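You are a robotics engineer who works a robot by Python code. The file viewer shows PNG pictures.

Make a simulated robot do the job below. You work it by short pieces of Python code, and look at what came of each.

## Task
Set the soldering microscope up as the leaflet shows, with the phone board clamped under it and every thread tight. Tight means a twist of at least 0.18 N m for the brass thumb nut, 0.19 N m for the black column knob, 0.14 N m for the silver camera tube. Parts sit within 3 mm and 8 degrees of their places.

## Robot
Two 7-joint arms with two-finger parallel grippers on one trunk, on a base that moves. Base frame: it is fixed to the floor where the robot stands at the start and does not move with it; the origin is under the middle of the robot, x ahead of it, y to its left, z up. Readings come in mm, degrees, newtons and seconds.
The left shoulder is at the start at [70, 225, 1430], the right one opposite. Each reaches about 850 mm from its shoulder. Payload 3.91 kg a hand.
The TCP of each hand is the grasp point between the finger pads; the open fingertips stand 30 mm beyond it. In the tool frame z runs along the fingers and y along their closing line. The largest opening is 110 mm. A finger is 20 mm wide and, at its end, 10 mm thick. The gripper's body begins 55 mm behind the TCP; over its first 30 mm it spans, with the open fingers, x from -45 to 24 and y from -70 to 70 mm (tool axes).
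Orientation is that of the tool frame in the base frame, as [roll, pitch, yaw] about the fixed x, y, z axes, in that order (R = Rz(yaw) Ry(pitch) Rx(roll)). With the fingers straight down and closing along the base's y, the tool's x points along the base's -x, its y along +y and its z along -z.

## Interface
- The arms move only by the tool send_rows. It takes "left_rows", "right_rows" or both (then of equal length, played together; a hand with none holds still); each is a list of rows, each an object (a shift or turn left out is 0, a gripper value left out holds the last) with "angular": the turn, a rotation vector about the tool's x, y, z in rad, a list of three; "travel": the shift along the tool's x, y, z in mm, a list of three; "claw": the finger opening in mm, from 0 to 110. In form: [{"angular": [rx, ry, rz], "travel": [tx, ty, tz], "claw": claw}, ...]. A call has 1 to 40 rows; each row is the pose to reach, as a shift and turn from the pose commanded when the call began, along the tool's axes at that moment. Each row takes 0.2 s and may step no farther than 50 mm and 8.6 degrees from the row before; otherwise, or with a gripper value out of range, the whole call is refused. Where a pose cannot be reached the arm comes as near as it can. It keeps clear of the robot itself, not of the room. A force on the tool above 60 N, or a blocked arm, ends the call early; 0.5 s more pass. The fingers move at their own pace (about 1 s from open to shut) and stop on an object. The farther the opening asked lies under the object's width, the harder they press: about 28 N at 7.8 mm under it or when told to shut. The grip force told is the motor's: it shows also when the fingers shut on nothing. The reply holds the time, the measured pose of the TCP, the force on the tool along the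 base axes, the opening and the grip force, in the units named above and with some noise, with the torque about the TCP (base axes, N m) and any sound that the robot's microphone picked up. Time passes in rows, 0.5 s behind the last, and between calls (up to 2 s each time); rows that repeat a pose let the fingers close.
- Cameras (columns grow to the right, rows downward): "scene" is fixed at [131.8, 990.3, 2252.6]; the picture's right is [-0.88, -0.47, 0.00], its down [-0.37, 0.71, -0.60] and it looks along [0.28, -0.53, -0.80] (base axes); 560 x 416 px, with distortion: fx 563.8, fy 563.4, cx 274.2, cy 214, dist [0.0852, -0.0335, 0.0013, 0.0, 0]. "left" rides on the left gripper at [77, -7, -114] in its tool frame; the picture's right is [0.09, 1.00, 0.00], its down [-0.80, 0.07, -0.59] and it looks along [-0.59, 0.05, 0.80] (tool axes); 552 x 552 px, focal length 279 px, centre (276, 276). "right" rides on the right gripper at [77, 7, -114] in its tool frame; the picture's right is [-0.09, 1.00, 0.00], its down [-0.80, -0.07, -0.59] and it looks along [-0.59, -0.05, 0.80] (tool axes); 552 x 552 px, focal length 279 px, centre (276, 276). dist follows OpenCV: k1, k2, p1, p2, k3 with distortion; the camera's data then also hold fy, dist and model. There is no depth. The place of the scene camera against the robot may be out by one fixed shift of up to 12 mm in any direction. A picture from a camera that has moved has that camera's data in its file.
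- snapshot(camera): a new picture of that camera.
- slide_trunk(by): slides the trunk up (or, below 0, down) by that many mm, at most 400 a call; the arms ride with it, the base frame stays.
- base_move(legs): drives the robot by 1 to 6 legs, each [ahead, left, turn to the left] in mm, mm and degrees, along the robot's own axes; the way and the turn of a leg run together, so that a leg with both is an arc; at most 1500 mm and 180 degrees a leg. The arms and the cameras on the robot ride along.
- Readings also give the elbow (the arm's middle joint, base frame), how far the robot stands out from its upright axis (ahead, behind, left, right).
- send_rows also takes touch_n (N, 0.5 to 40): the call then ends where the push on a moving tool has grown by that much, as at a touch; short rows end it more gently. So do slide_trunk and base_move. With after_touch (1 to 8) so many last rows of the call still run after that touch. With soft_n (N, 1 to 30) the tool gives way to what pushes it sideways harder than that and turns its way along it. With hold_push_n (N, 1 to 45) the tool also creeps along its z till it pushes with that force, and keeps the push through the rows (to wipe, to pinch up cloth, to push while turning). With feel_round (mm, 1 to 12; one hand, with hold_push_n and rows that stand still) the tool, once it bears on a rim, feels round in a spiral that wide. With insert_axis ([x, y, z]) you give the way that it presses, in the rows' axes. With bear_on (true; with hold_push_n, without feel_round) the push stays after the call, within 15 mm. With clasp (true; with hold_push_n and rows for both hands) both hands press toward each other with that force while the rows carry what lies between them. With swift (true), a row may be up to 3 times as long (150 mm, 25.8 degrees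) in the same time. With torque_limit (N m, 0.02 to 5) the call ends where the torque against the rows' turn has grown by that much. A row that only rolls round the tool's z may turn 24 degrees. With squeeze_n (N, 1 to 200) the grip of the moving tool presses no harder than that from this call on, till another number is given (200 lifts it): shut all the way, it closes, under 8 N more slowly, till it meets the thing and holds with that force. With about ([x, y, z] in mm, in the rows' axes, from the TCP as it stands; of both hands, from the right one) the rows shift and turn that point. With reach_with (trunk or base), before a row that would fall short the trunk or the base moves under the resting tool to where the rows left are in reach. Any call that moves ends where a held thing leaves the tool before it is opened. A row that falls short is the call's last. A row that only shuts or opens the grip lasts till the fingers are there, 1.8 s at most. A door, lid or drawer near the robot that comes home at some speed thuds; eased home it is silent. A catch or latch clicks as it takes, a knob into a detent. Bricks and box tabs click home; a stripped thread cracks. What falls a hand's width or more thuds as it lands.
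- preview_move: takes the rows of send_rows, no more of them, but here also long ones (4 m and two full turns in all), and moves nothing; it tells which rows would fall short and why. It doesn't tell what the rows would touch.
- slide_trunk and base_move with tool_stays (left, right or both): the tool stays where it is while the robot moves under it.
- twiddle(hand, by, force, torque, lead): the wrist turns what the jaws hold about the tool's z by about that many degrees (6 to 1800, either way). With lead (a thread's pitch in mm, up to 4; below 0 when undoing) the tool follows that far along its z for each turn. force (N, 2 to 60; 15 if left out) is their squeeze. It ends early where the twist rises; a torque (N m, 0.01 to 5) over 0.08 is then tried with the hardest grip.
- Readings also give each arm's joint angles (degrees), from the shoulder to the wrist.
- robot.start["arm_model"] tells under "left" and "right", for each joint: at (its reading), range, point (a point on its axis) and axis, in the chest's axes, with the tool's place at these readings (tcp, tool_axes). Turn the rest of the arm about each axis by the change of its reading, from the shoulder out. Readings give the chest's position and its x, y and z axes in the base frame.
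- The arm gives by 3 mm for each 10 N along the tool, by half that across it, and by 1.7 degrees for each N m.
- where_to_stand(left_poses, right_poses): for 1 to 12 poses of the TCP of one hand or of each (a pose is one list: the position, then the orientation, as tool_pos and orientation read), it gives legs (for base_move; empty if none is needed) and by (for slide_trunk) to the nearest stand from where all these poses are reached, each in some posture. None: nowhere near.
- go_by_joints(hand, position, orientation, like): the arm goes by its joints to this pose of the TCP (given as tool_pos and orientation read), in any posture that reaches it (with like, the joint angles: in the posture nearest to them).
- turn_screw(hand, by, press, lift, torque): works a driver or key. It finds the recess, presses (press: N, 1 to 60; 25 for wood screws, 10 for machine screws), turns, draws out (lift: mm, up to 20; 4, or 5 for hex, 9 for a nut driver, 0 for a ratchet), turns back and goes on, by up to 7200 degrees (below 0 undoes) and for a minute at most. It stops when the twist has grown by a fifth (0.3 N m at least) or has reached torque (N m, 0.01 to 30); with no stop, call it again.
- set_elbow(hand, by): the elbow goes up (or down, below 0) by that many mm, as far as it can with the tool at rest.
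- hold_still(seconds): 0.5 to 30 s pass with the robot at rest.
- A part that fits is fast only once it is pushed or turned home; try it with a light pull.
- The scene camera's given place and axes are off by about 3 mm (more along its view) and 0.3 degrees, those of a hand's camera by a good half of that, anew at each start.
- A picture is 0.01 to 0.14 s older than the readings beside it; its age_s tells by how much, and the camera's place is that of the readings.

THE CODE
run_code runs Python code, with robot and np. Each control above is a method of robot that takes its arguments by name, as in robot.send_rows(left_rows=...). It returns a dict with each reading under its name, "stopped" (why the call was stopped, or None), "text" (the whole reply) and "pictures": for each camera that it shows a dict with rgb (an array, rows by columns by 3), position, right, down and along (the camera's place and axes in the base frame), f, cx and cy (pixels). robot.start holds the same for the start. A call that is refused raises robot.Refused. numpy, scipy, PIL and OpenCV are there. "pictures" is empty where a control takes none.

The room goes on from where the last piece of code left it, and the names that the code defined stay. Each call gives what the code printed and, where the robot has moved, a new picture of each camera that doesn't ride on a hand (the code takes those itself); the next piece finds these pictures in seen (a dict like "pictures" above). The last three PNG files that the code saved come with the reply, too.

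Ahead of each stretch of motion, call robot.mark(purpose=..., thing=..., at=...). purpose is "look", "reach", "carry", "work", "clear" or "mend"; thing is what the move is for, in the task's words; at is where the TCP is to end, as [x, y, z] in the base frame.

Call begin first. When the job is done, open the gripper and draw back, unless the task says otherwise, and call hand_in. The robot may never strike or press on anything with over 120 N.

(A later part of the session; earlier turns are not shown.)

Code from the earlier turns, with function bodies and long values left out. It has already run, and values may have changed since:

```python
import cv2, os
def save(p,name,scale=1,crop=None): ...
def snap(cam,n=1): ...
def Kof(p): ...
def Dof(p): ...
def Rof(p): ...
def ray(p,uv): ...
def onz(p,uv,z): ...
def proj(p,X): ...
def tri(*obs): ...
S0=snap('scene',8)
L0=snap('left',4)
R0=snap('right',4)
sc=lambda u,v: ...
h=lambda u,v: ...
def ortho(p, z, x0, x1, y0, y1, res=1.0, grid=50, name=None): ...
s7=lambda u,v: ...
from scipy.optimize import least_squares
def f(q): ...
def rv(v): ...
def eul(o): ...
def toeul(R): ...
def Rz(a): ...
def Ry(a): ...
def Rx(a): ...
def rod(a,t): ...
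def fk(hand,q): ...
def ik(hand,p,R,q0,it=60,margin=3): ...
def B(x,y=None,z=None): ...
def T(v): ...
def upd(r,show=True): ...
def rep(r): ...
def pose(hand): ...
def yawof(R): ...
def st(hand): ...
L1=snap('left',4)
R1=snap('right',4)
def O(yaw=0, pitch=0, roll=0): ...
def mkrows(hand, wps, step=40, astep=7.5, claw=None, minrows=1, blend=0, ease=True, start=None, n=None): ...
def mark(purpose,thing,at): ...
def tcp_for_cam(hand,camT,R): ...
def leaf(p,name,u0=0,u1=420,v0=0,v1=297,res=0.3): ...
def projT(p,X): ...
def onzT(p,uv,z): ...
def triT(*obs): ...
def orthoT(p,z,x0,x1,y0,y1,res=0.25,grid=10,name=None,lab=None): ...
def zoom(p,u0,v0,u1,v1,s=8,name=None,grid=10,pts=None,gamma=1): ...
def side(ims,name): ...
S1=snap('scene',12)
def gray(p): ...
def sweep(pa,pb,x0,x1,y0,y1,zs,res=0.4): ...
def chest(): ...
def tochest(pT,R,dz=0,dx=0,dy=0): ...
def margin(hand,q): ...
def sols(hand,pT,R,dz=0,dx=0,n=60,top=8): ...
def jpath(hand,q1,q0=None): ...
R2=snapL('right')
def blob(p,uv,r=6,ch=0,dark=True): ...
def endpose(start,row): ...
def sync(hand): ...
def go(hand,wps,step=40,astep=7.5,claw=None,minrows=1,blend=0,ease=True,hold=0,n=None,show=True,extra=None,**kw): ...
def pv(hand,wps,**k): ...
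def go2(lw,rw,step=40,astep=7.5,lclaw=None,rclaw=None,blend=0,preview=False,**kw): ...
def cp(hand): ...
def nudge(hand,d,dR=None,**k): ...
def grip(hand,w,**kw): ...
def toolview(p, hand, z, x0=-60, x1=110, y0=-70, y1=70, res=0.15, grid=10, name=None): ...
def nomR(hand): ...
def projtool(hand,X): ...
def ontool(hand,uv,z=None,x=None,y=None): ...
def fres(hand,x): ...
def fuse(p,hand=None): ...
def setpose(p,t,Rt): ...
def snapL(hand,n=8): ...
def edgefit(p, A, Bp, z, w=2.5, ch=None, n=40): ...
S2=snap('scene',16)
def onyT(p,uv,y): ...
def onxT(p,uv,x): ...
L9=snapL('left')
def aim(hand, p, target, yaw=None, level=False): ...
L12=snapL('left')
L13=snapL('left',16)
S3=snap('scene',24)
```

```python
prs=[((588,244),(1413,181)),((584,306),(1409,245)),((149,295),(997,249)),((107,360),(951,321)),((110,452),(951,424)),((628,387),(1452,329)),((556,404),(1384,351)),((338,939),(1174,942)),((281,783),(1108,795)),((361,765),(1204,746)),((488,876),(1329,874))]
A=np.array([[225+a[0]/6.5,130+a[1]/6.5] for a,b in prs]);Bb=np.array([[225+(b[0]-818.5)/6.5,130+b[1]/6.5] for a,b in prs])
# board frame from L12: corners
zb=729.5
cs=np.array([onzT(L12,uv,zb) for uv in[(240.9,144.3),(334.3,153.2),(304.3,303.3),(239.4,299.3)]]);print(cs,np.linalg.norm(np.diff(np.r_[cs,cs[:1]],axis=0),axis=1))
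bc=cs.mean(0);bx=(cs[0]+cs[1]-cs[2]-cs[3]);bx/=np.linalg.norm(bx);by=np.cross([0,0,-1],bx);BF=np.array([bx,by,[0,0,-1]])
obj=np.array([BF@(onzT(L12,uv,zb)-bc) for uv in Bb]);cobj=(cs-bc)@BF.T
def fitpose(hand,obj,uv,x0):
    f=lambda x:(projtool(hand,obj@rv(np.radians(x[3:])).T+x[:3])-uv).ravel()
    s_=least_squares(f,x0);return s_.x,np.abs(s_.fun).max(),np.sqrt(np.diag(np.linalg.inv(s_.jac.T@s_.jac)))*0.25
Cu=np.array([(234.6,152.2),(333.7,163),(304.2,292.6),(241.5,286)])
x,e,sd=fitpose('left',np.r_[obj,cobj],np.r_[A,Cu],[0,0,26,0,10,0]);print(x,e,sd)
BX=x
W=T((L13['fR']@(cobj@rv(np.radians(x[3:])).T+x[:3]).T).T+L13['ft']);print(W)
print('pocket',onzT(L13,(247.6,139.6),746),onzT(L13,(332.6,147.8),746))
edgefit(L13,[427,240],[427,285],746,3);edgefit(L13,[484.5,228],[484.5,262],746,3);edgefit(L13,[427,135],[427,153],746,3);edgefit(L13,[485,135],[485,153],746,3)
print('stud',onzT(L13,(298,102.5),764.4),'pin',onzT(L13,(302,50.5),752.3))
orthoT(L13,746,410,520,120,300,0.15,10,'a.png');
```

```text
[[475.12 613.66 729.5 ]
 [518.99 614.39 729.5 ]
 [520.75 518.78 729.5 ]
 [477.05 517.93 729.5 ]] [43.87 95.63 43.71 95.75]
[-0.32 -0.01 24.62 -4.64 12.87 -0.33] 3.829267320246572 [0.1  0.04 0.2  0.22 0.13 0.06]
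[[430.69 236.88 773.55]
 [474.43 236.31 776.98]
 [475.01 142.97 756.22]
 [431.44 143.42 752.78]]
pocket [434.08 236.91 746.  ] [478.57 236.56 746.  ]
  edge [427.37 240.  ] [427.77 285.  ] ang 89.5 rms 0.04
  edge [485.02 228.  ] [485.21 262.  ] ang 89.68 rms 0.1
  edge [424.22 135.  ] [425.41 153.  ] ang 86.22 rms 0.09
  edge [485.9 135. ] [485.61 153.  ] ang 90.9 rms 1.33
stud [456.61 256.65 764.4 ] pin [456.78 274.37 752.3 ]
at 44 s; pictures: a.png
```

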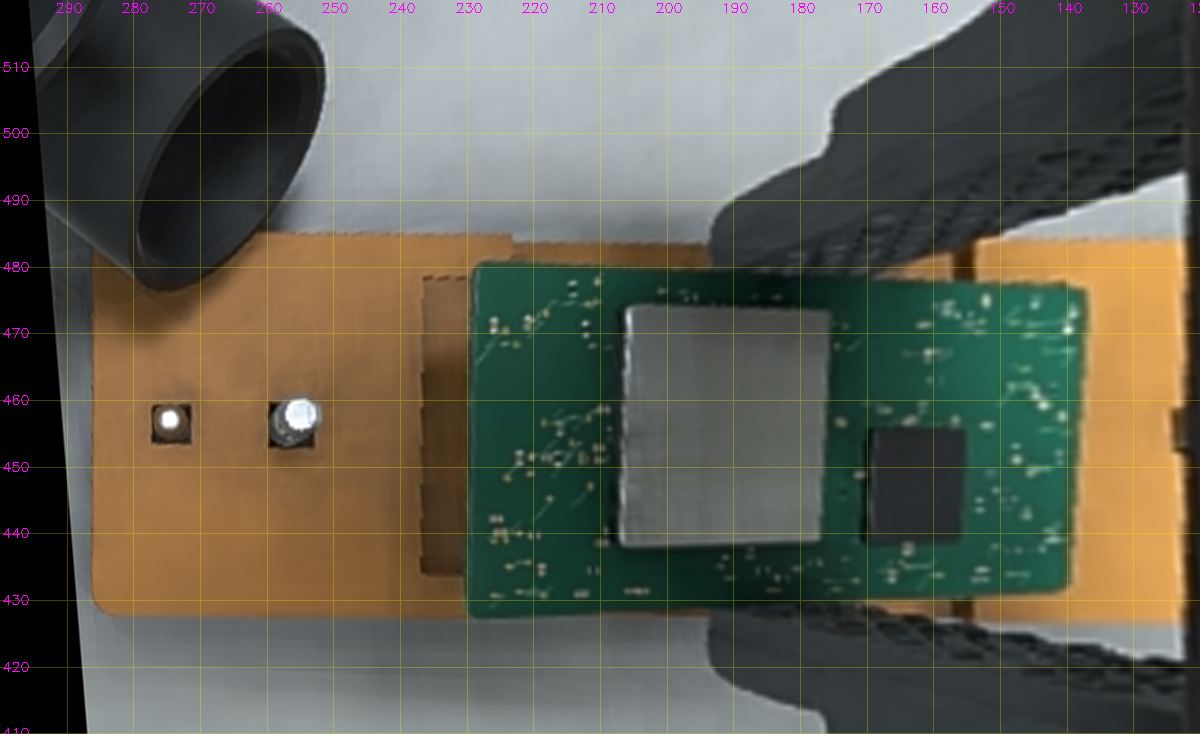

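```python
Oo=np.r_[obj,cobj];Uu=np.r_[A,Cu]
res=np.linalg.norm(projtool('left',Oo@rv(np.radians(x[3:])).T+x[:3])-Uu,axis=1);print(res)
k=res<2.5
x,e,sd=fitpose('left',Oo[k],Uu[k],x);print(x,e,sd, np.degrees((rv(np.radians(x[3:]))@[1,0,0])[1]))
W=T((L13['fR']@(cobj@rv(np.radians(x[3:])).T+x[:3]).T).T+L13['ft']);print(W,W.mean(0))
print(cp('left'),T(L13['ft']))
```

```text
[0.49 0.52 0.28 0.58 0.45 0.37 0.48 4.06 0.77 2.8  2.2  0.22 1.22 3.07 2.03]
[-0.39  0.12 25.23 -5.18 12.94 -0.37] 1.893574569342718 [0.1  0.05 0.21 0.26 0.16 0.07] -0.9458406618233662
[[430.74 236.8  772.79]
 [474.44 236.22 776.63]
 [475.2  142.9  755.76]
 [431.67 143.36 751.91]] [453.02 189.82 764.27]
[454.14 190.33 789.16] [452.96 190.35 789.5 ]
at 44 s; pictures: none, as the robot has not moved
```

```python
gx,gy=np.meshgrid(np.arange(49,-49,-0.25),np.arange(-24,24,0.25),indexing='ij')
G=np.stack([gx,gy,0*gx],-1).reshape(-1,3)
def samp(p,uv,shape): return cv2.remap(np.asarray(p['rgb'],np.float32),uv[:,0].reshape(shape).astype(np.float32),uv[:,1].reshape(shape).astype(np.float32),cv2.INTER_CUBIC)
tex=samp(L12,projT(L12,G@BF+bc),gx.shape)
def hp(im):
    g=im[...,0];return cv2.GaussianBlur(g,(0,0),1.5)-cv2.GaussianBlur(g,(0,0),8)
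mask=(np.abs(gy)<20)&(np.abs(gx)<46)&~((gx>-5)&(gx<32)&(gy>-15)&(gy<20))&~((gx>-29)&(gx<-8)&(gy>-15)&(gy<5))
t0=hp(tex)
def rend(p,x): return samp(p,projtool('left',G@rv(np.radians(x[3:])).T+x[:3]),gx.shape)
def fb(x,p): return (hp(rend(p,x))-t0)[mask]
s_=least_squares(fb,x,args=(L13,),diff_step=None,x_scale=1,jac=lambda x,p:np.array([(fb(x+d,p)-fb(x-d,p))/0.2 for d in np.eye(6)*0.1]).T,loss='soft_l1',f_scale=5)
x=s_.x;print(x,np.corrcoef(hp(rend(L13,x))[mask],t0[mask])[0,1],np.degrees((rv(np.radians(x[3:]))@[1,0,0])[1]))
W=T((L13['fR']@(cobj@rv(np.radians(x[3:])).T+x[:3]).T).T+L13['ft']);print(W,W.mean(0))
side([cv2.resize(np.clip(i,0,255).astype(np.uint8),None,fx=2.5,fy=2.5) for i in(tex,rend(L13,x))],'a.png')
```

```text
[-0.2   0.2  25.65 -4.38 14.07 -0.54] 0.8517537611518557 -1.0644411749282119
[[430.7  236.7  773.59]
 [474.46 236.28 776.83]
 [475.41 143.39 754.12]
 [431.83 143.69 750.86]] [453.1  190.01 763.85]
at 44 s; pictures: a.png
```

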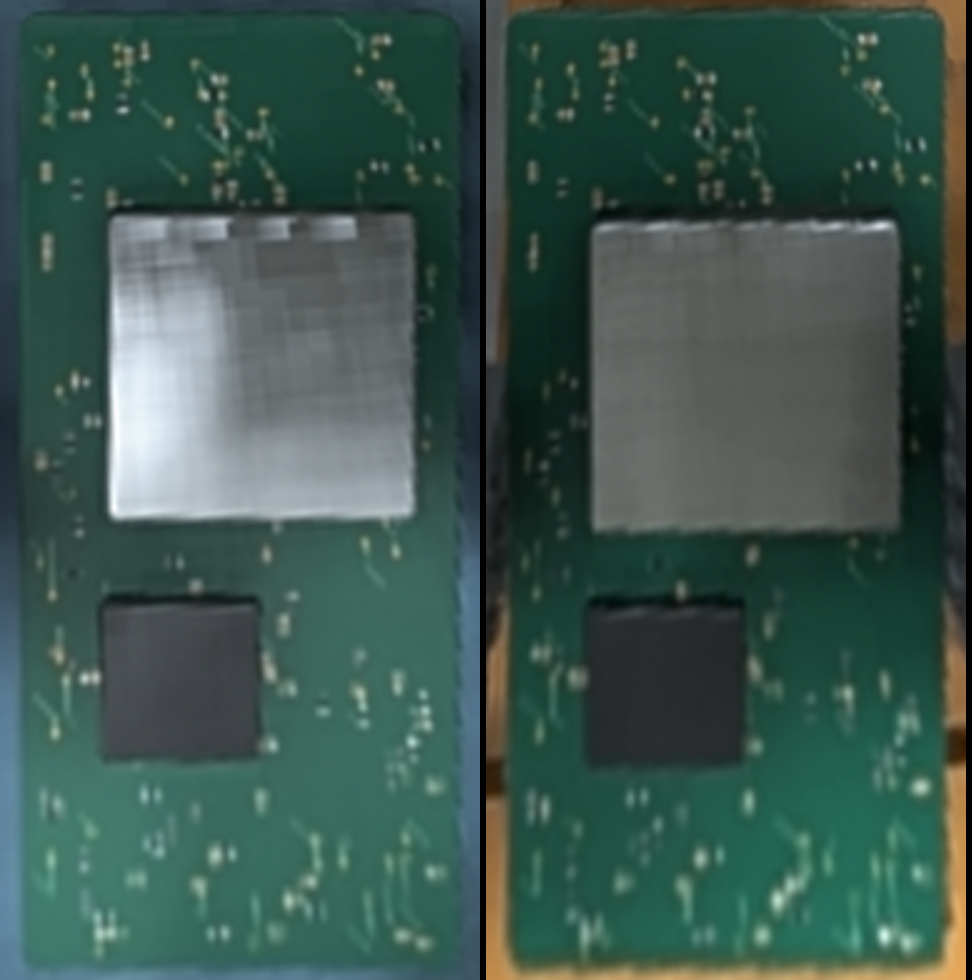

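```python
mark('carry','phone board',[456.2,188.8,774])
nudge('left',[3.1,-1.5,-2],minrows=2)
L14=snapL('left',16)
def boardfit(p,x):
    s_=least_squares(fb,x,args=(p,),jac=lambda x,p:np.array([(fb(x+d,p)-fb(x-d,p))/0.2 for d in np.eye(6)*0.1]).T,loss='soft_l1',f_scale=5);x=s_.x
    W=T((p['fR']@(cobj@rv(np.radians(x[3:])).T+x[:3]).T).T+p['ft']);print(x,np.corrcoef(hp(rend(p,x))[mask],t0[mask])[0,1]);print(W,W.mean(0));return x,W
x,W=boardfit(L14,x)
edgefit(L14,[427.4,240],[427.8,285],746,3);edgefit(L14,[485,228],[485,255],746,3);edgefit(L14,[437,237],[476,236.6],746,2.5);edgefit(L14,[432,286],[470,286],746,2.5)
orthoT(L14,746,410,520,120,300,0.15,10,'a.png');
```

```text
t 45.1 stopped: None | left joints allow a turn about the tool's z of: [270.0, -290.0]
left T [454.26 190.61 785.8 ] rpy [ -0.1  -0.3 -90.4] F [ 0.24 -0.14 -0.6 ] M [-0.003, 0.01, 0.0] w 43.2 15.9 q [60, 12, -109, 90, -64, -30, 76]
  fused left [455.52 190.05 786.44] [ -0.14  -0.3  -90.33] cmd [457.24 188.83 787.16] [  0.    0.  -89.9]
[-0.2   0.2  25.65 -4.38 14.07 -0.54] 0.8522512662853652
[[433.19 236.37 770.54]
 [476.94 236.02 773.77]
 [478.05 143.14 751.04]
 [434.46 143.37 747.8 ]] [455.66 189.72 760.79]
  edge [427.14 240.  ] [427.13 285.01] ang 90.01 rms 0.12
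  edge [484.7 228. ] [484.89 255.  ] ang 89.6 rms 0.08
  edge [437.01 238.11] [476.01 237.87] ang -0.35 rms 0.12
  edge [432.   287.53] [470.   287.05] ang -0.73 rms 0.16
at 45 s; pictures: scene, a.png
```

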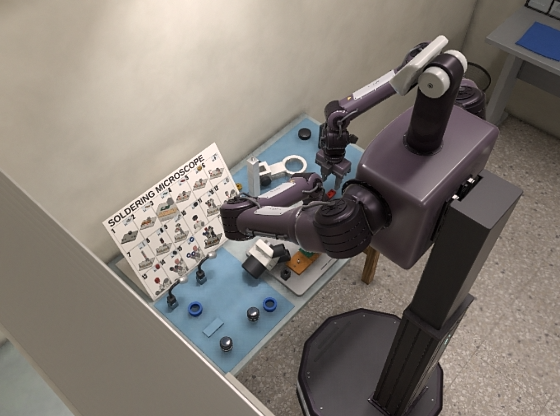

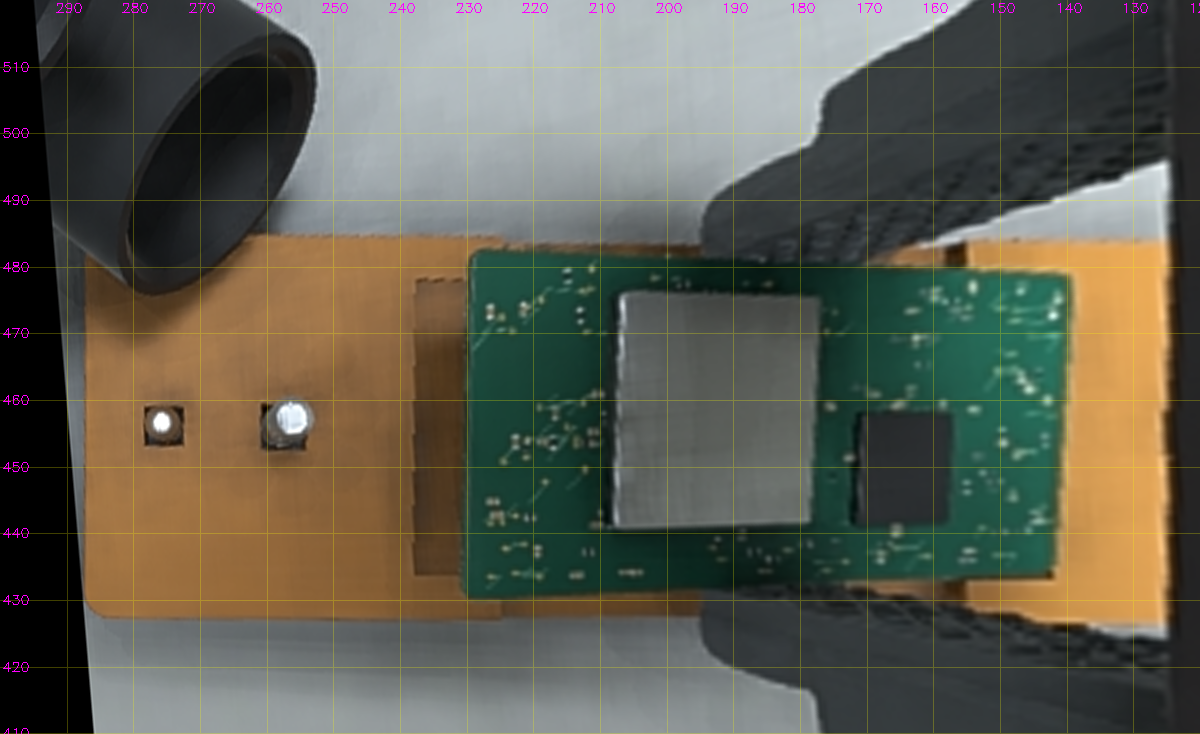

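```python
r=nudge('left',[0.15,0.1,-12.5],step=1.5,ease=False,touch_n=7)
L15=snapL('left',16)
x,W=boardfit(L15,np.array([-0.2,0.2,25.6,-4,1,0]))
edgefit(L15,[427.4,240],[427.8,275],746,3);edgefit(L15,[485,228],[485,255],746,3)
orthoT(L15,746,410,520,120,300,0.15,10,'a.png');
```

```text
t 47.3 stopped: None | left joints allow a turn about the tool's z of: [270.0, -280.0]
left T [456.88 188.93 776.9 ] rpy [  0.3  -0.3 -90.1] F [-0.06  1.02  3.1 ] M [-0.159, -0.063, 0.02] w 43.2 16.1 q [59, 11, -110, 88, -62, -30, 75]
  fused left [457.33 188.77 776.21] [  0.34  -0.35 -90.15] cmd [457.39 188.93 774.66] [  0.    0.  -89.9]
[-0.19  0.27 25.72 -1.26  5.42 -0.31] 0.8759651165066337
[[435.61 236.1  754.1 ]
 [479.47 236.06 755.32]
 [479.8  140.81 746.89]
 [436.11 140.72 745.66]] [457.75 188.42 750.49]
  edge [427.96 239.99] [427.93 275.  ] ang 90.05 rms 0.05
  edge [485.77 228.  ] [485.97 255.  ] ang 89.58 rms 0.09
at 47 s; pictures: scene, a.png
```

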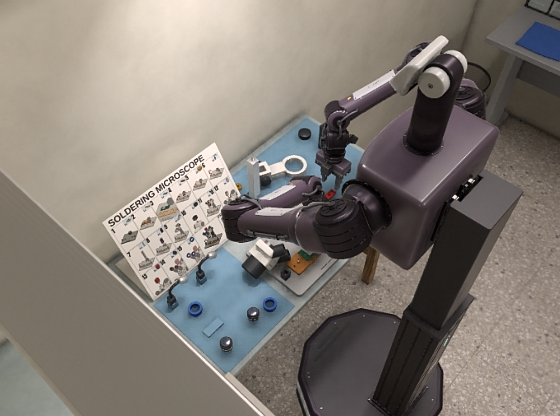

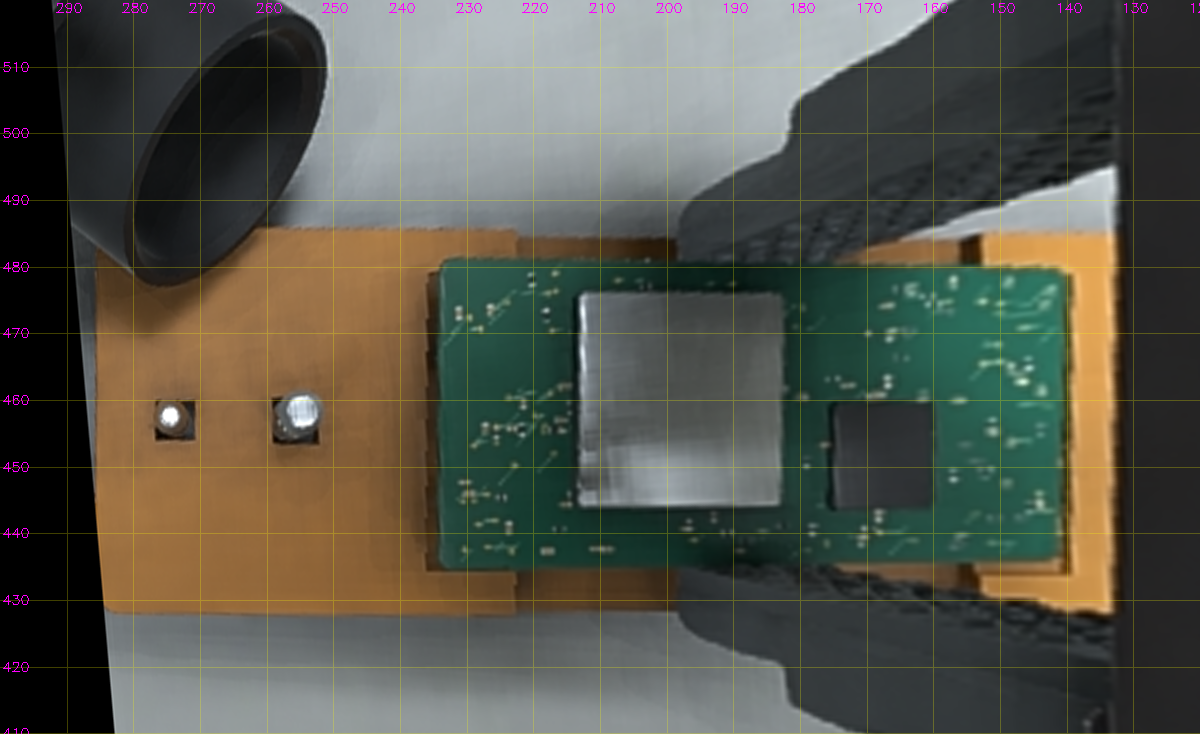

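```python
c=cp('left')
r=go('left',[(c+[-1.2,-0.5,0],None),(c+[-1.2,-0.5,-4.5],None)],step=1.2,ease=False,touch_n=7)
L16=snapL('left',16)
x,W=boardfit(L16,np.array([-0.2,0.2,25.6,-1,1,0]))
edgefit(L16,[427.4,240],[427.8,275],746,3);edgefit(L16,[485,228],[485,255],746,3)
orthoT(L16,746,410,520,120,300,0.15,10,'a.png');
```

```text
t 48.6 stopped: None | left joints allow a turn about the tool's z of: [270.0, -280.0]
left T [456.66 189.39 772.7 ] rpy [  0.3  -0.3 -90.1] F [0.88 0.96 5.6 ] M [-0.133, -0.004, 0.01] w 43.2 16.2 q [58, 11, -110, 88, -61, -30, 74]
  fused left [456.71 189.04 772.31] [  0.3   -0.35 -90.15] cmd [456.19 188.43 770.16] [  0.    0.  -89.9]
[-0.07  0.26 25.28 -1.08  2.36 -0.28] 0.8706866049891088
[[435.04 236.64 748.17]
 [478.9  236.61 749.23]
 [479.08 141.04 745.89]
 [435.39 140.95 744.83]] [457.1  188.81 747.03]
  edge [427.99 239.99] [428.01 275.  ] ang 89.98 rms 0.06
  edge [485.4 228. ] [485.6 255. ] ang 89.57 rms 0.1
at 49 s; pictures: scene, a.png
```

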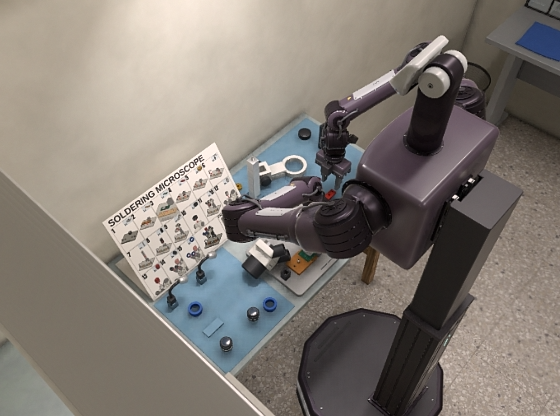

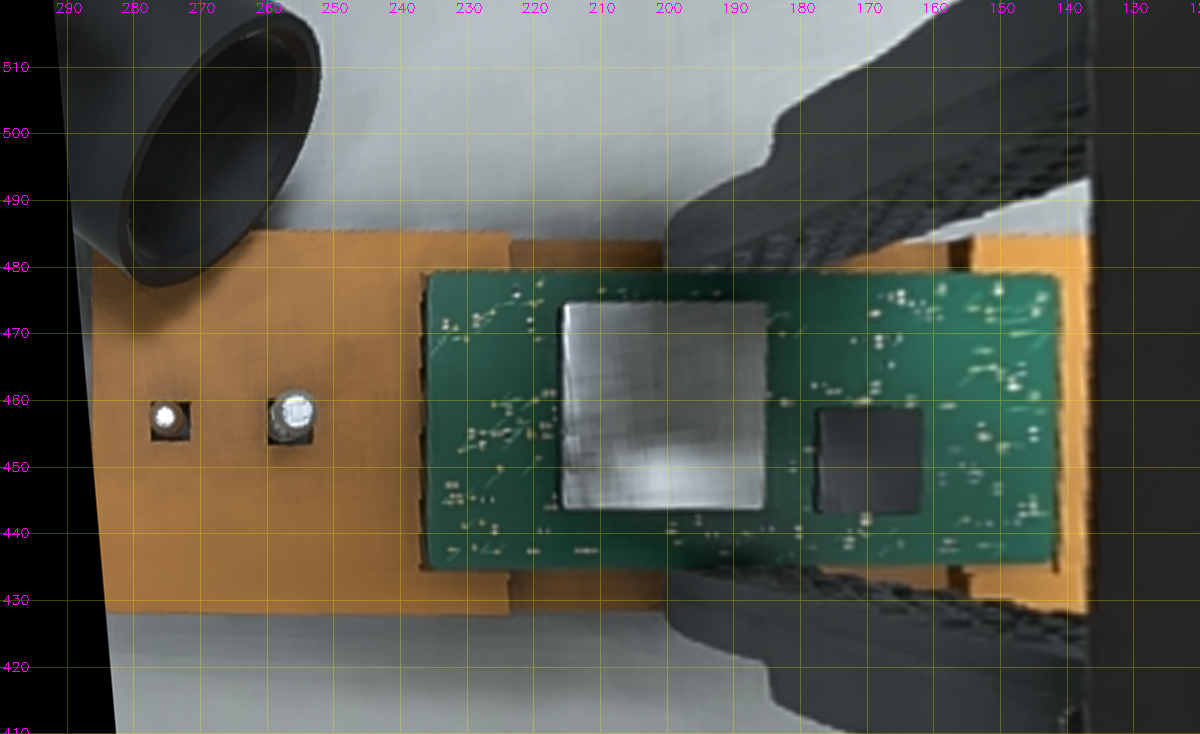

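```python
nudge('left',[-0.2,0,1.6])
L17=snapL('left',12)
x,W=boardfit(L17,x)
edgefit(L17,[427.4,240],[427.8,275],746,3);edgefit(L17,[485,228],[485,255],746,3)
orthoT(L17,746,420,495,130,260,0.1,10,'a.png');
```

```text
t 49.2 stopped: None | left joints allow a turn about the tool's z of: [270.0, -280.0]
left T [455.09 188.66 774.6 ] rpy [  0.2  -0.1 -90.3] F [-0.01  0.41  2.1 ] M [-0.075, 0.011, -0.02] w 43.0 15.5 q [58, 11, -110, 88, -62, -30, 74]
  fused left [455.15 188.24 773.63] [  0.16  -0.11 -90.28] cmd [455.99 188.43 771.76] [  0.    0.  -89.9]
[-0.08  0.26 25.3  -1.03  2.22 -0.28] 0.8719626335387214
[[433.53 236.   749.64]
 [477.4  235.86 750.55]
 [477.34 140.3  747.03]
 [433.65 140.31 746.12]] [455.48 188.12 748.33]
  edge [426.85 240.01] [426.91 275.01] ang 89.91 rms 0.07
  edge [484.82 228.  ] [485.02 255.  ] ang 89.56 rms 0.07
at 49 s; pictures: scene, a.png
```

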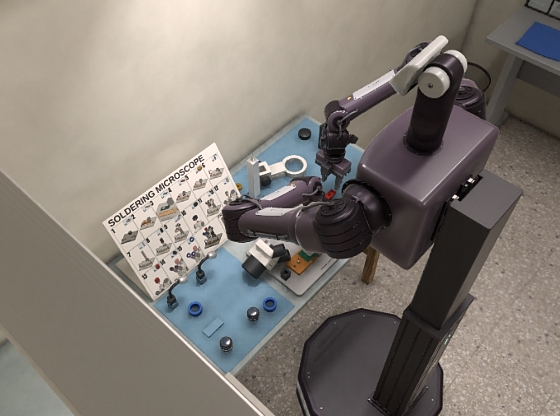

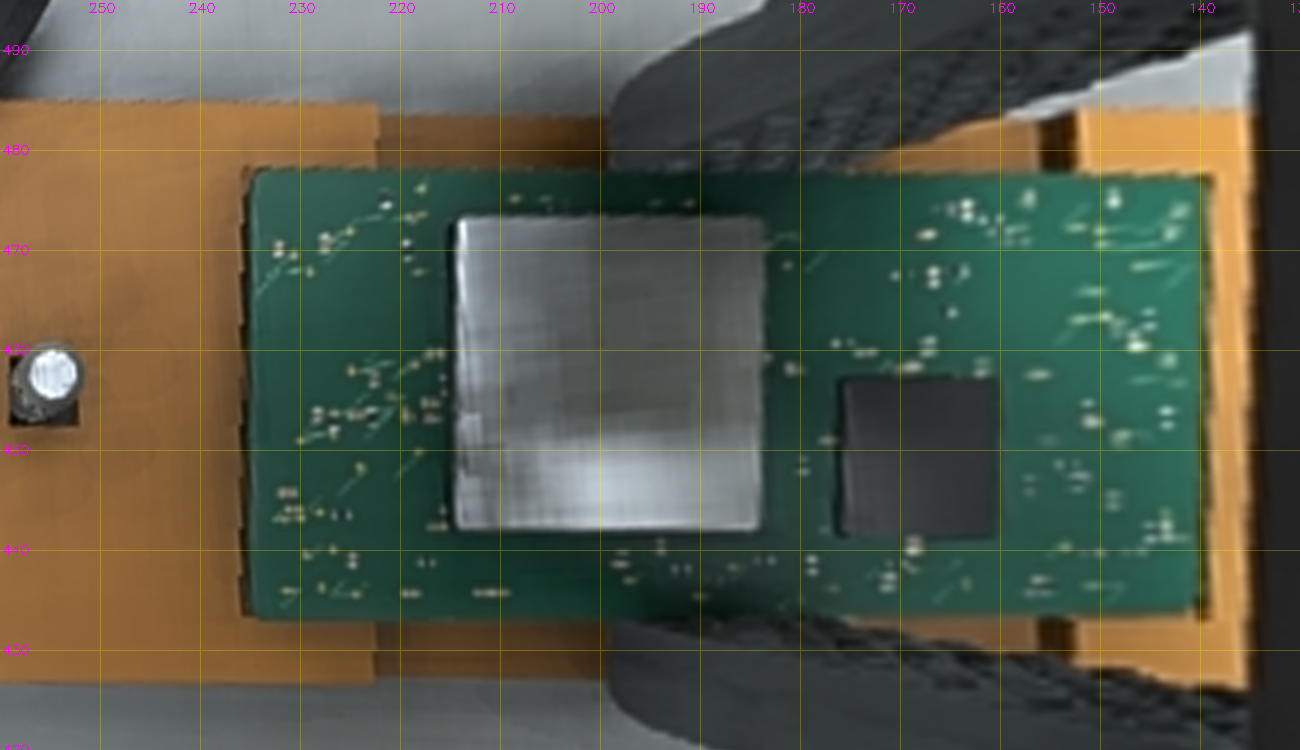

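```python
nudge('left',[0.2,-0.7,0],Rz(-0.25),show=False)
grip('left',54)
L18=snapL('left',16)
x,W=boardfit(L18,np.array([0,0.2,27.5,0,0,0]))
edgefit(L18,[427.4,240],[427.8,275],746,3);edgefit(L18,[485,228],[485,255],746,3)
orthoT(L18,746,420,495,130,260,0.1,10,'a.png');
```

```text
t 50.3 stopped: None | left joints allow a turn about the tool's z of: [270.0, -280.0]
left T [456.16 188.53 773.6 ] rpy [ -0.1   0.  -90.3] F [0.37 0.93 1.4 ] M [0.019, 0.046, -0.01] w 53.9 0.1 q [58, 11, -110, 88, -62, -30, 74]
  fused left [456.27 188.   772.72] [ -0.02  -0.03 -90.31] cmd [456.19 187.73 771.76] [  0.     0.   -90.15]
[ 0.07  0.6  27.35  0.06  0.06  0.16] 0.8903261886127974
[[435.32 236.14 745.42]
 [479.19 235.66 745.36]
 [478.32 140.04 745.31]
 [434.61 140.39 745.37]] [456.86 188.06 745.36]
  edge [428.06 239.99] [428.12 275.  ] ang 89.9 rms 0.09
  edge [485.75 228.  ] [485.92 255.  ] ang 89.62 rms 0.06
at 50 s; pictures: scene, a.png
```

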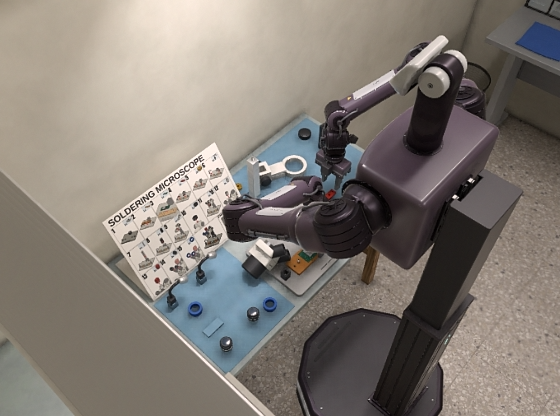

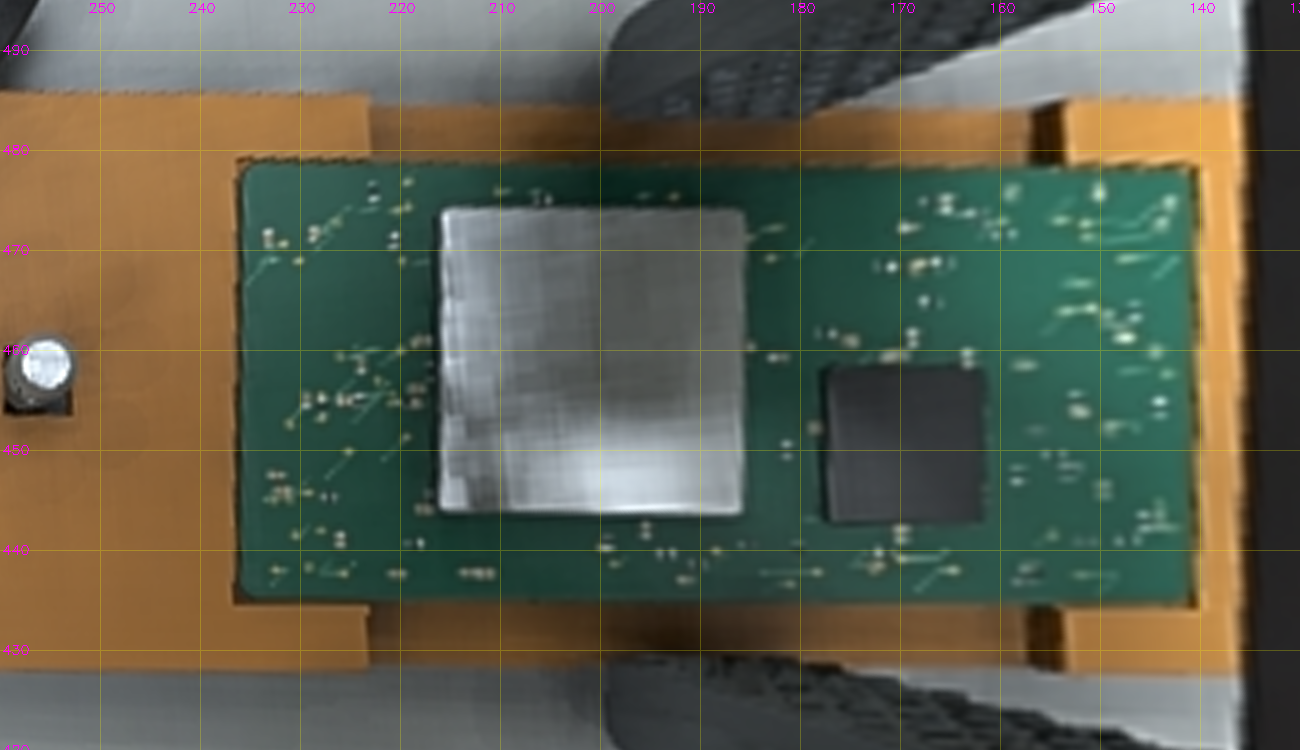

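```python
print('tube1 mouth',triT((L9,(216.5,133)),(L0,(212,264.7))))
side([orthoT(p,823,450,600,370,510,0.28,10,None,20) for p in(L9,L1,L0)],'a.png')
# scene camera shift from known points
kp=[([456.8,317.7,762.2],S1,(285.3,271.5)),([457,258,764.4],S1,(297.9,259.3)),([528.1,415.5,832.3],S0,(244.7,266.6)),([549.2,479.1,847.4],S0,(223.5,274.2)),([379.3,340,737],S1,(299,296.3))]
for X,p,uv in kp: print(projT(p,X)-uv)
```

```text
tube1 mouth (array([490.46, 471.88, 845.98]), [0.8, 0.8])
[-2.27  3.11]
[-2.    2.68]
[-1.76  2.62]
[-1.57  1.99]
[-1.97  2.4 ]
at 50 s; pictures: a.png
```

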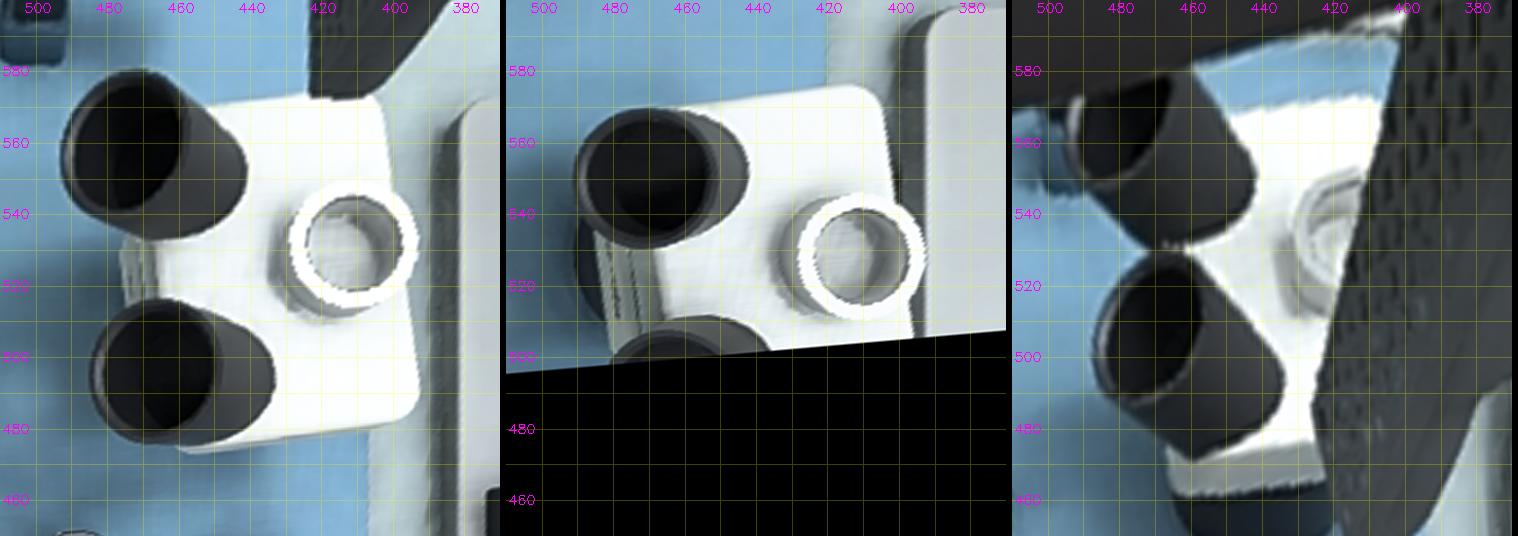

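```python
kp+=[([537,-130.5+0,733],None,None)][:0]
kp+=[([603.3,-144.5,733.5],S0,sc(881,242)),([471,-118.5,733.5],S0,sc(972,326)),([482,-232,737],S0,sc(1032,250))]
SP0=np.array(S0['position']);SR0=Rof(S0)
def setscene(p,x):
    p['position']=SP0+x[:3];M=SR0@rv(np.radians(x[3:]));p['right'],p['down'],p['along']=M;return p
def fs(x):
    p=setscene(dict(S0),x);return np.r_[np.concatenate([(projT(p,X)-uv)/0.4 for X,_,uv in kp]),x[:3]/8,x[3:]/0.25]
s_=least_squares(fs,np.zeros(6));SX=s_.x;print(SX,s_.fun[:-6]*0.4)
for p in(S0,S1,S2,S3): setscene(p,SX)
def snapS(n=12): return setscene(snap('scene',n),SX)
def circ(c,ax,r,n=36):
    ax=np.array(ax,float)/np.linalg.norm(ax);u=np.cross(ax,[0.3,0.5,0.81]);u/=np.linalg.norm(u);v=np.cross(ax,u);t=np.linspace(0,2*np.pi,n+1)
    return np.array(c,float)+r*(np.cos(t)[:,None]*u+np.sin(t)[:,None]*v)
def boxl(x0,x1,y0,y1,z0,z1):
    q=[[x0,y0],[x1,y0],[x1,y1],[x0,y1],[x0,y0]]
    return [np.array([a+[z] for a in q],float) for z in(z0,z1)]+[np.array([a+[z0],a+[z1]],float) for a in q[:4]]
def draw(p,lines,u0,v0,u1,v1,s,gamma=0.8,grid=0,col=(0,255,0)):
    im=zoom(p,u0,v0,u1,v1,s,None,grid,None,gamma)
    for L in lines:
        c=(B(L)-p['position'])@Rof(p).T
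        if (c[:,2]<10).any(): continue
        uv=np.atleast_2d(projT(p,L));q=((uv-[u0,v0])*s*16).round().astype(np.int32);cv2.polylines(im,[q],False,col,1,cv2.LINE_AA,4)
    return im
HP=dict(ro=30,zo=45,mf=35,mb=35,mw=35,zm=72,uf=33,ub=36,uw=47,zu=94,pf=-19,pz=107,tf=41.5,tz=121.5,ta=32)
def headlines(h):
    # head frame: x=F, y=W, z=up
    L=[circ([0,0,0],[0,0,1],h['ro']),circ([0,0,h['zo']],[0,0,1],h['ro'])]+boxl(-h['mb'],h['mf'],-h['mw'],h['mw'],h['zo'],h['zm'])+boxl(-h['ub'],h['uf'],-h['uw'],h['uw'],h['zm'],h['zu'])
    L+=[circ([h['pf'],0,h['pz']],[0,0,1],16.5),circ([h['pf'],0,h['zu']],[0,0,1],16.5)]
    a=np.array([np.sin(np.radians(h['ta'])),0,np.cos(np.radians(h['ta']))])
    for sg in(1,-1):
        m=np.array([h['tf'],sg*29.6,h['tz']]);L+=[circ(m,a,16.5),np.array([m,m-a*32])]
    return L
def place(L,R,t): return [l@R.T+t for l in L]
Rh=Rz(97.4);th=np.array([528.1,415.5,725])-Rh@[HP['pf'],0,0]
Ls=place(headlines(HP),Rh,th)
side([draw(L0,Ls,150,205,240,310,6),draw(L9,Ls,120,90,260,235,4),draw(S0,Ls,210,250,265,302,9)],'a.png')
orthoT(S3,790,440,660,220,460,0.25,20,'b.png');
```

```text
[  4.1   -7.57 -11.1   -0.43   0.11   0.11] [-0.21  0.39  0.1  -0.18 -0.03  0.07  0.03 -0.41  0.31 -0.21  0.1  -0.01 -0.24 -0.18 -0.1   0.61]
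at 50 s; pictures: a.png, b.png
```

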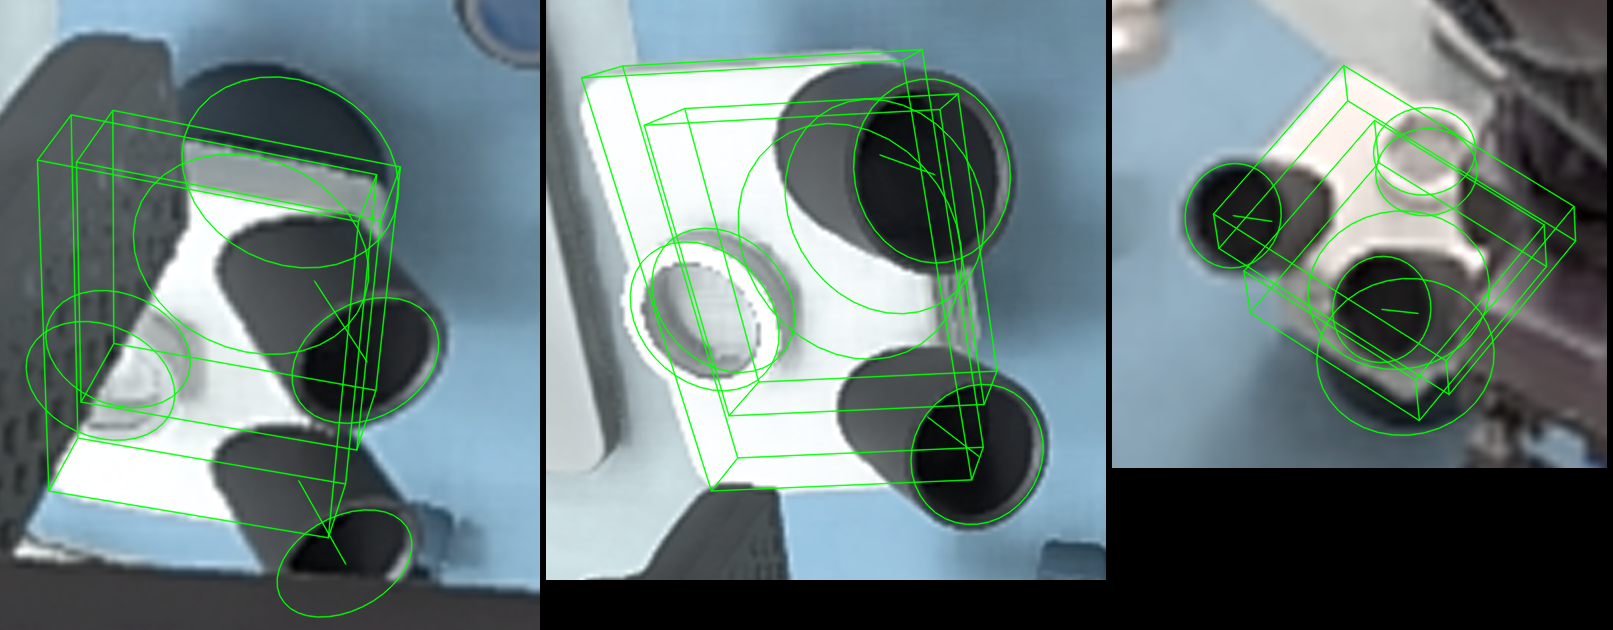

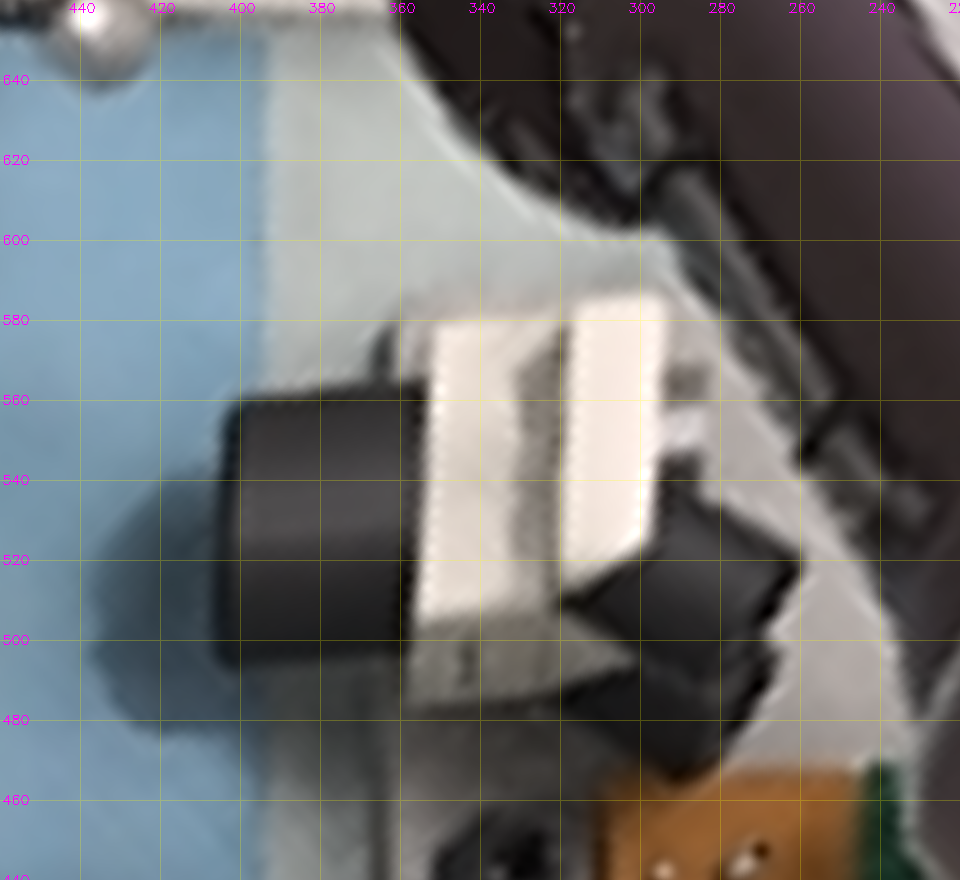

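```python
side([zoom(L9,180,205,355,295,5,None,10,None,0.7),zoom(L1,125,140,305,200,4,None,10,None,0.7)],'a.png')
side([zoom(L9,150,0,400,90,3.5,None,10,None,0.7),zoom(L0,175,155,335,245,4.4,None,10,None,0.7)],'b.png')
zoom(S0,155,245,225,320,14,'c.png',5,None,0.7);
```

```text
at 50 s; pictures: a.png, b.png, c.png
```

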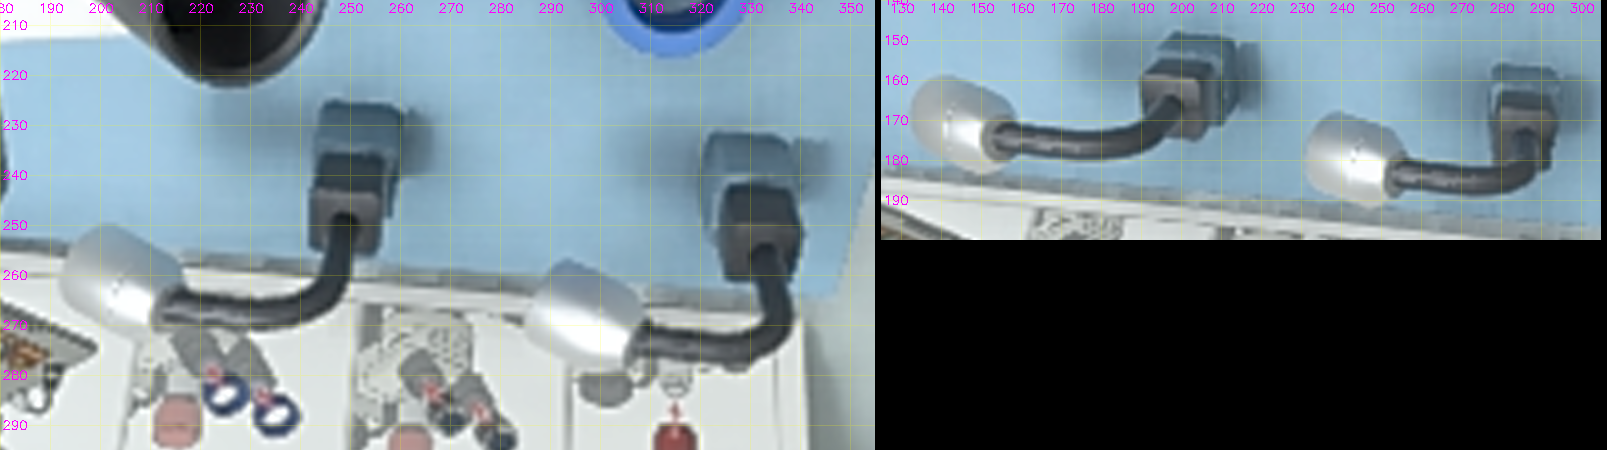

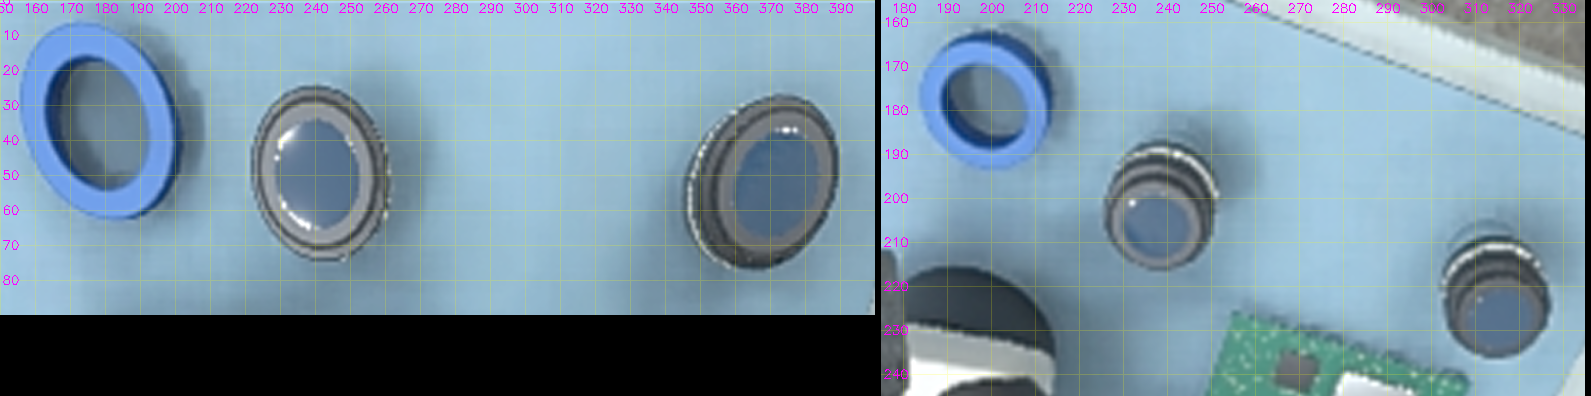

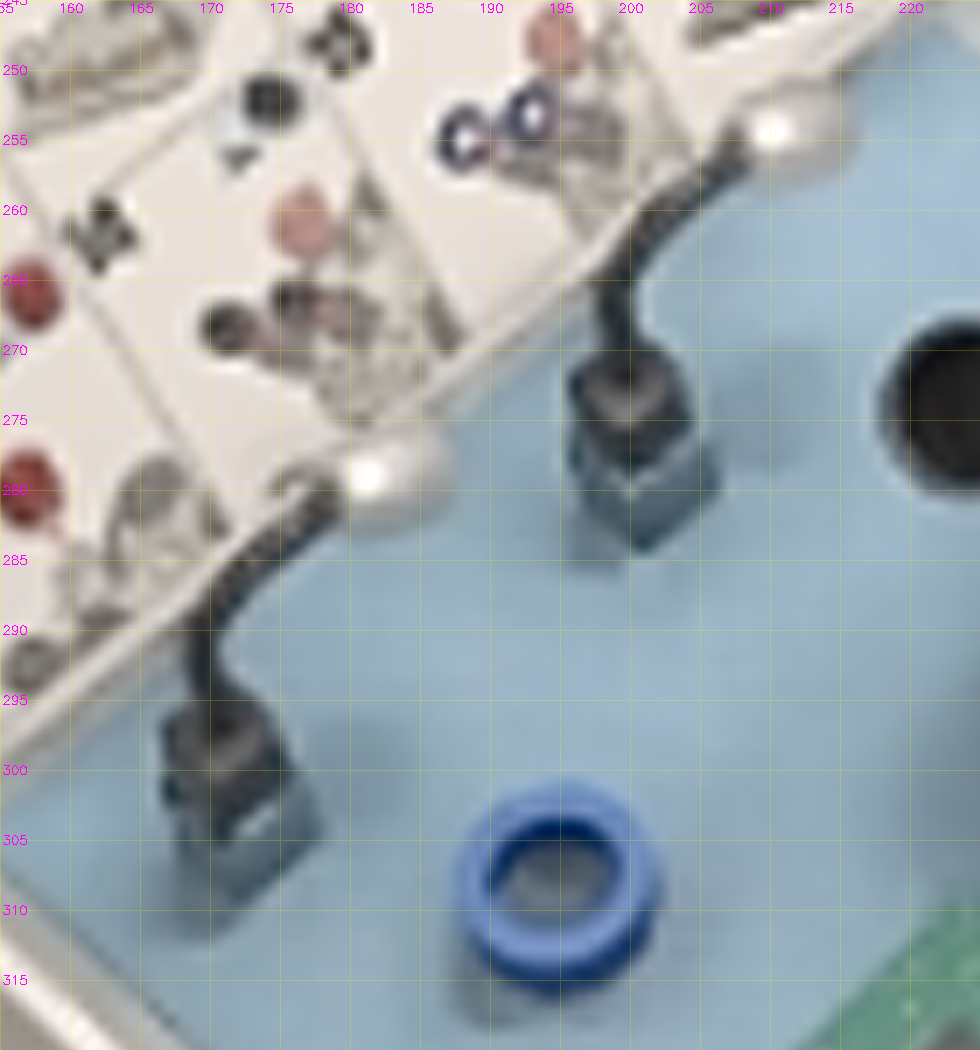

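```python
print('lampA block top',triT((L9,(249,249.3)),(L1,(197.3,164.5)),(S0,(199.6,272))))
print('lampA head',triT((L9,(204,261)),(L1,(145,171)),(S0,(211.8,254.5))))
print('lampA neck end',triT((L9,(212,267.5)),(L1,(153.5,174.5))))
print('lampA neck top',triT((L9,(231,267.5)),(L1,(176,176))))
print('lampB block top',triT((L9,(332,255.3)),(L1,(286.5,172.5)),(S0,(170.5,297))))
print('lampB head',triT((L9,(297,267.5)),(L1,(243.5,179.5)),(S0,(182.8,279))))
print('eyep1 top',triT((L9,(240.7,49.5)),(L0,(238,206.3))))
print('eyep2 top',triT((L9,(371.5,51.5)),(L0,(315.7,226))))
print('ring1 top',triT((L9,(177.5,35)),(L0,(198.3,179))))
print('ring2 top',triT((L9,(315.3,200)),(L0,(268.5,285)),(L1,(266,113.5))))
side([zoom(R1,300,140,552,260,3.6,None,10,None,0.9),zoom(R2,430,170,552,300,5,None,10,None,0.9)],'a.png')
side([zoom(S1,235,110,345,215,9,None,5,None,0.8),zoom(R0,300,190,552,320,2.4,None,20)],'b.png')
```

```text
lampA block top (array([641.65, 495.93, 773.98]), [1.0, 0.9, 0.8])
lampA head (array([644.72, 441.11, 804.4 ]), [0.5, 0.5, 1.0])
lampA neck end (array([645.01, 454.48, 816.07]), [1.1, 1.1])
lampA neck top (array([646.9 , 477.37, 809.96]), [1.9, 1.9])
lampB block top (array([643.28, 609.71, 770.93]), [1.6, 2.0, 1.1])
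lampB head (array([643.04, 557.68, 808.29]), [0.5, 0.8, 0.8])
eyep1 top (array([434.68, 482.9 , 771.67]), [0.6, 0.6])
eyep2 top (array([426.38, 600.23, 767.53]), [0.3, 0.3])
ring1 top (array([427.98, 418.96, 740.95]), [0.4, 0.4])
ring2 top (array([581.56, 578.81, 734.01]), [0.7, 0.4, 0.4])
at 50 s; pictures: a.png, b.png
```

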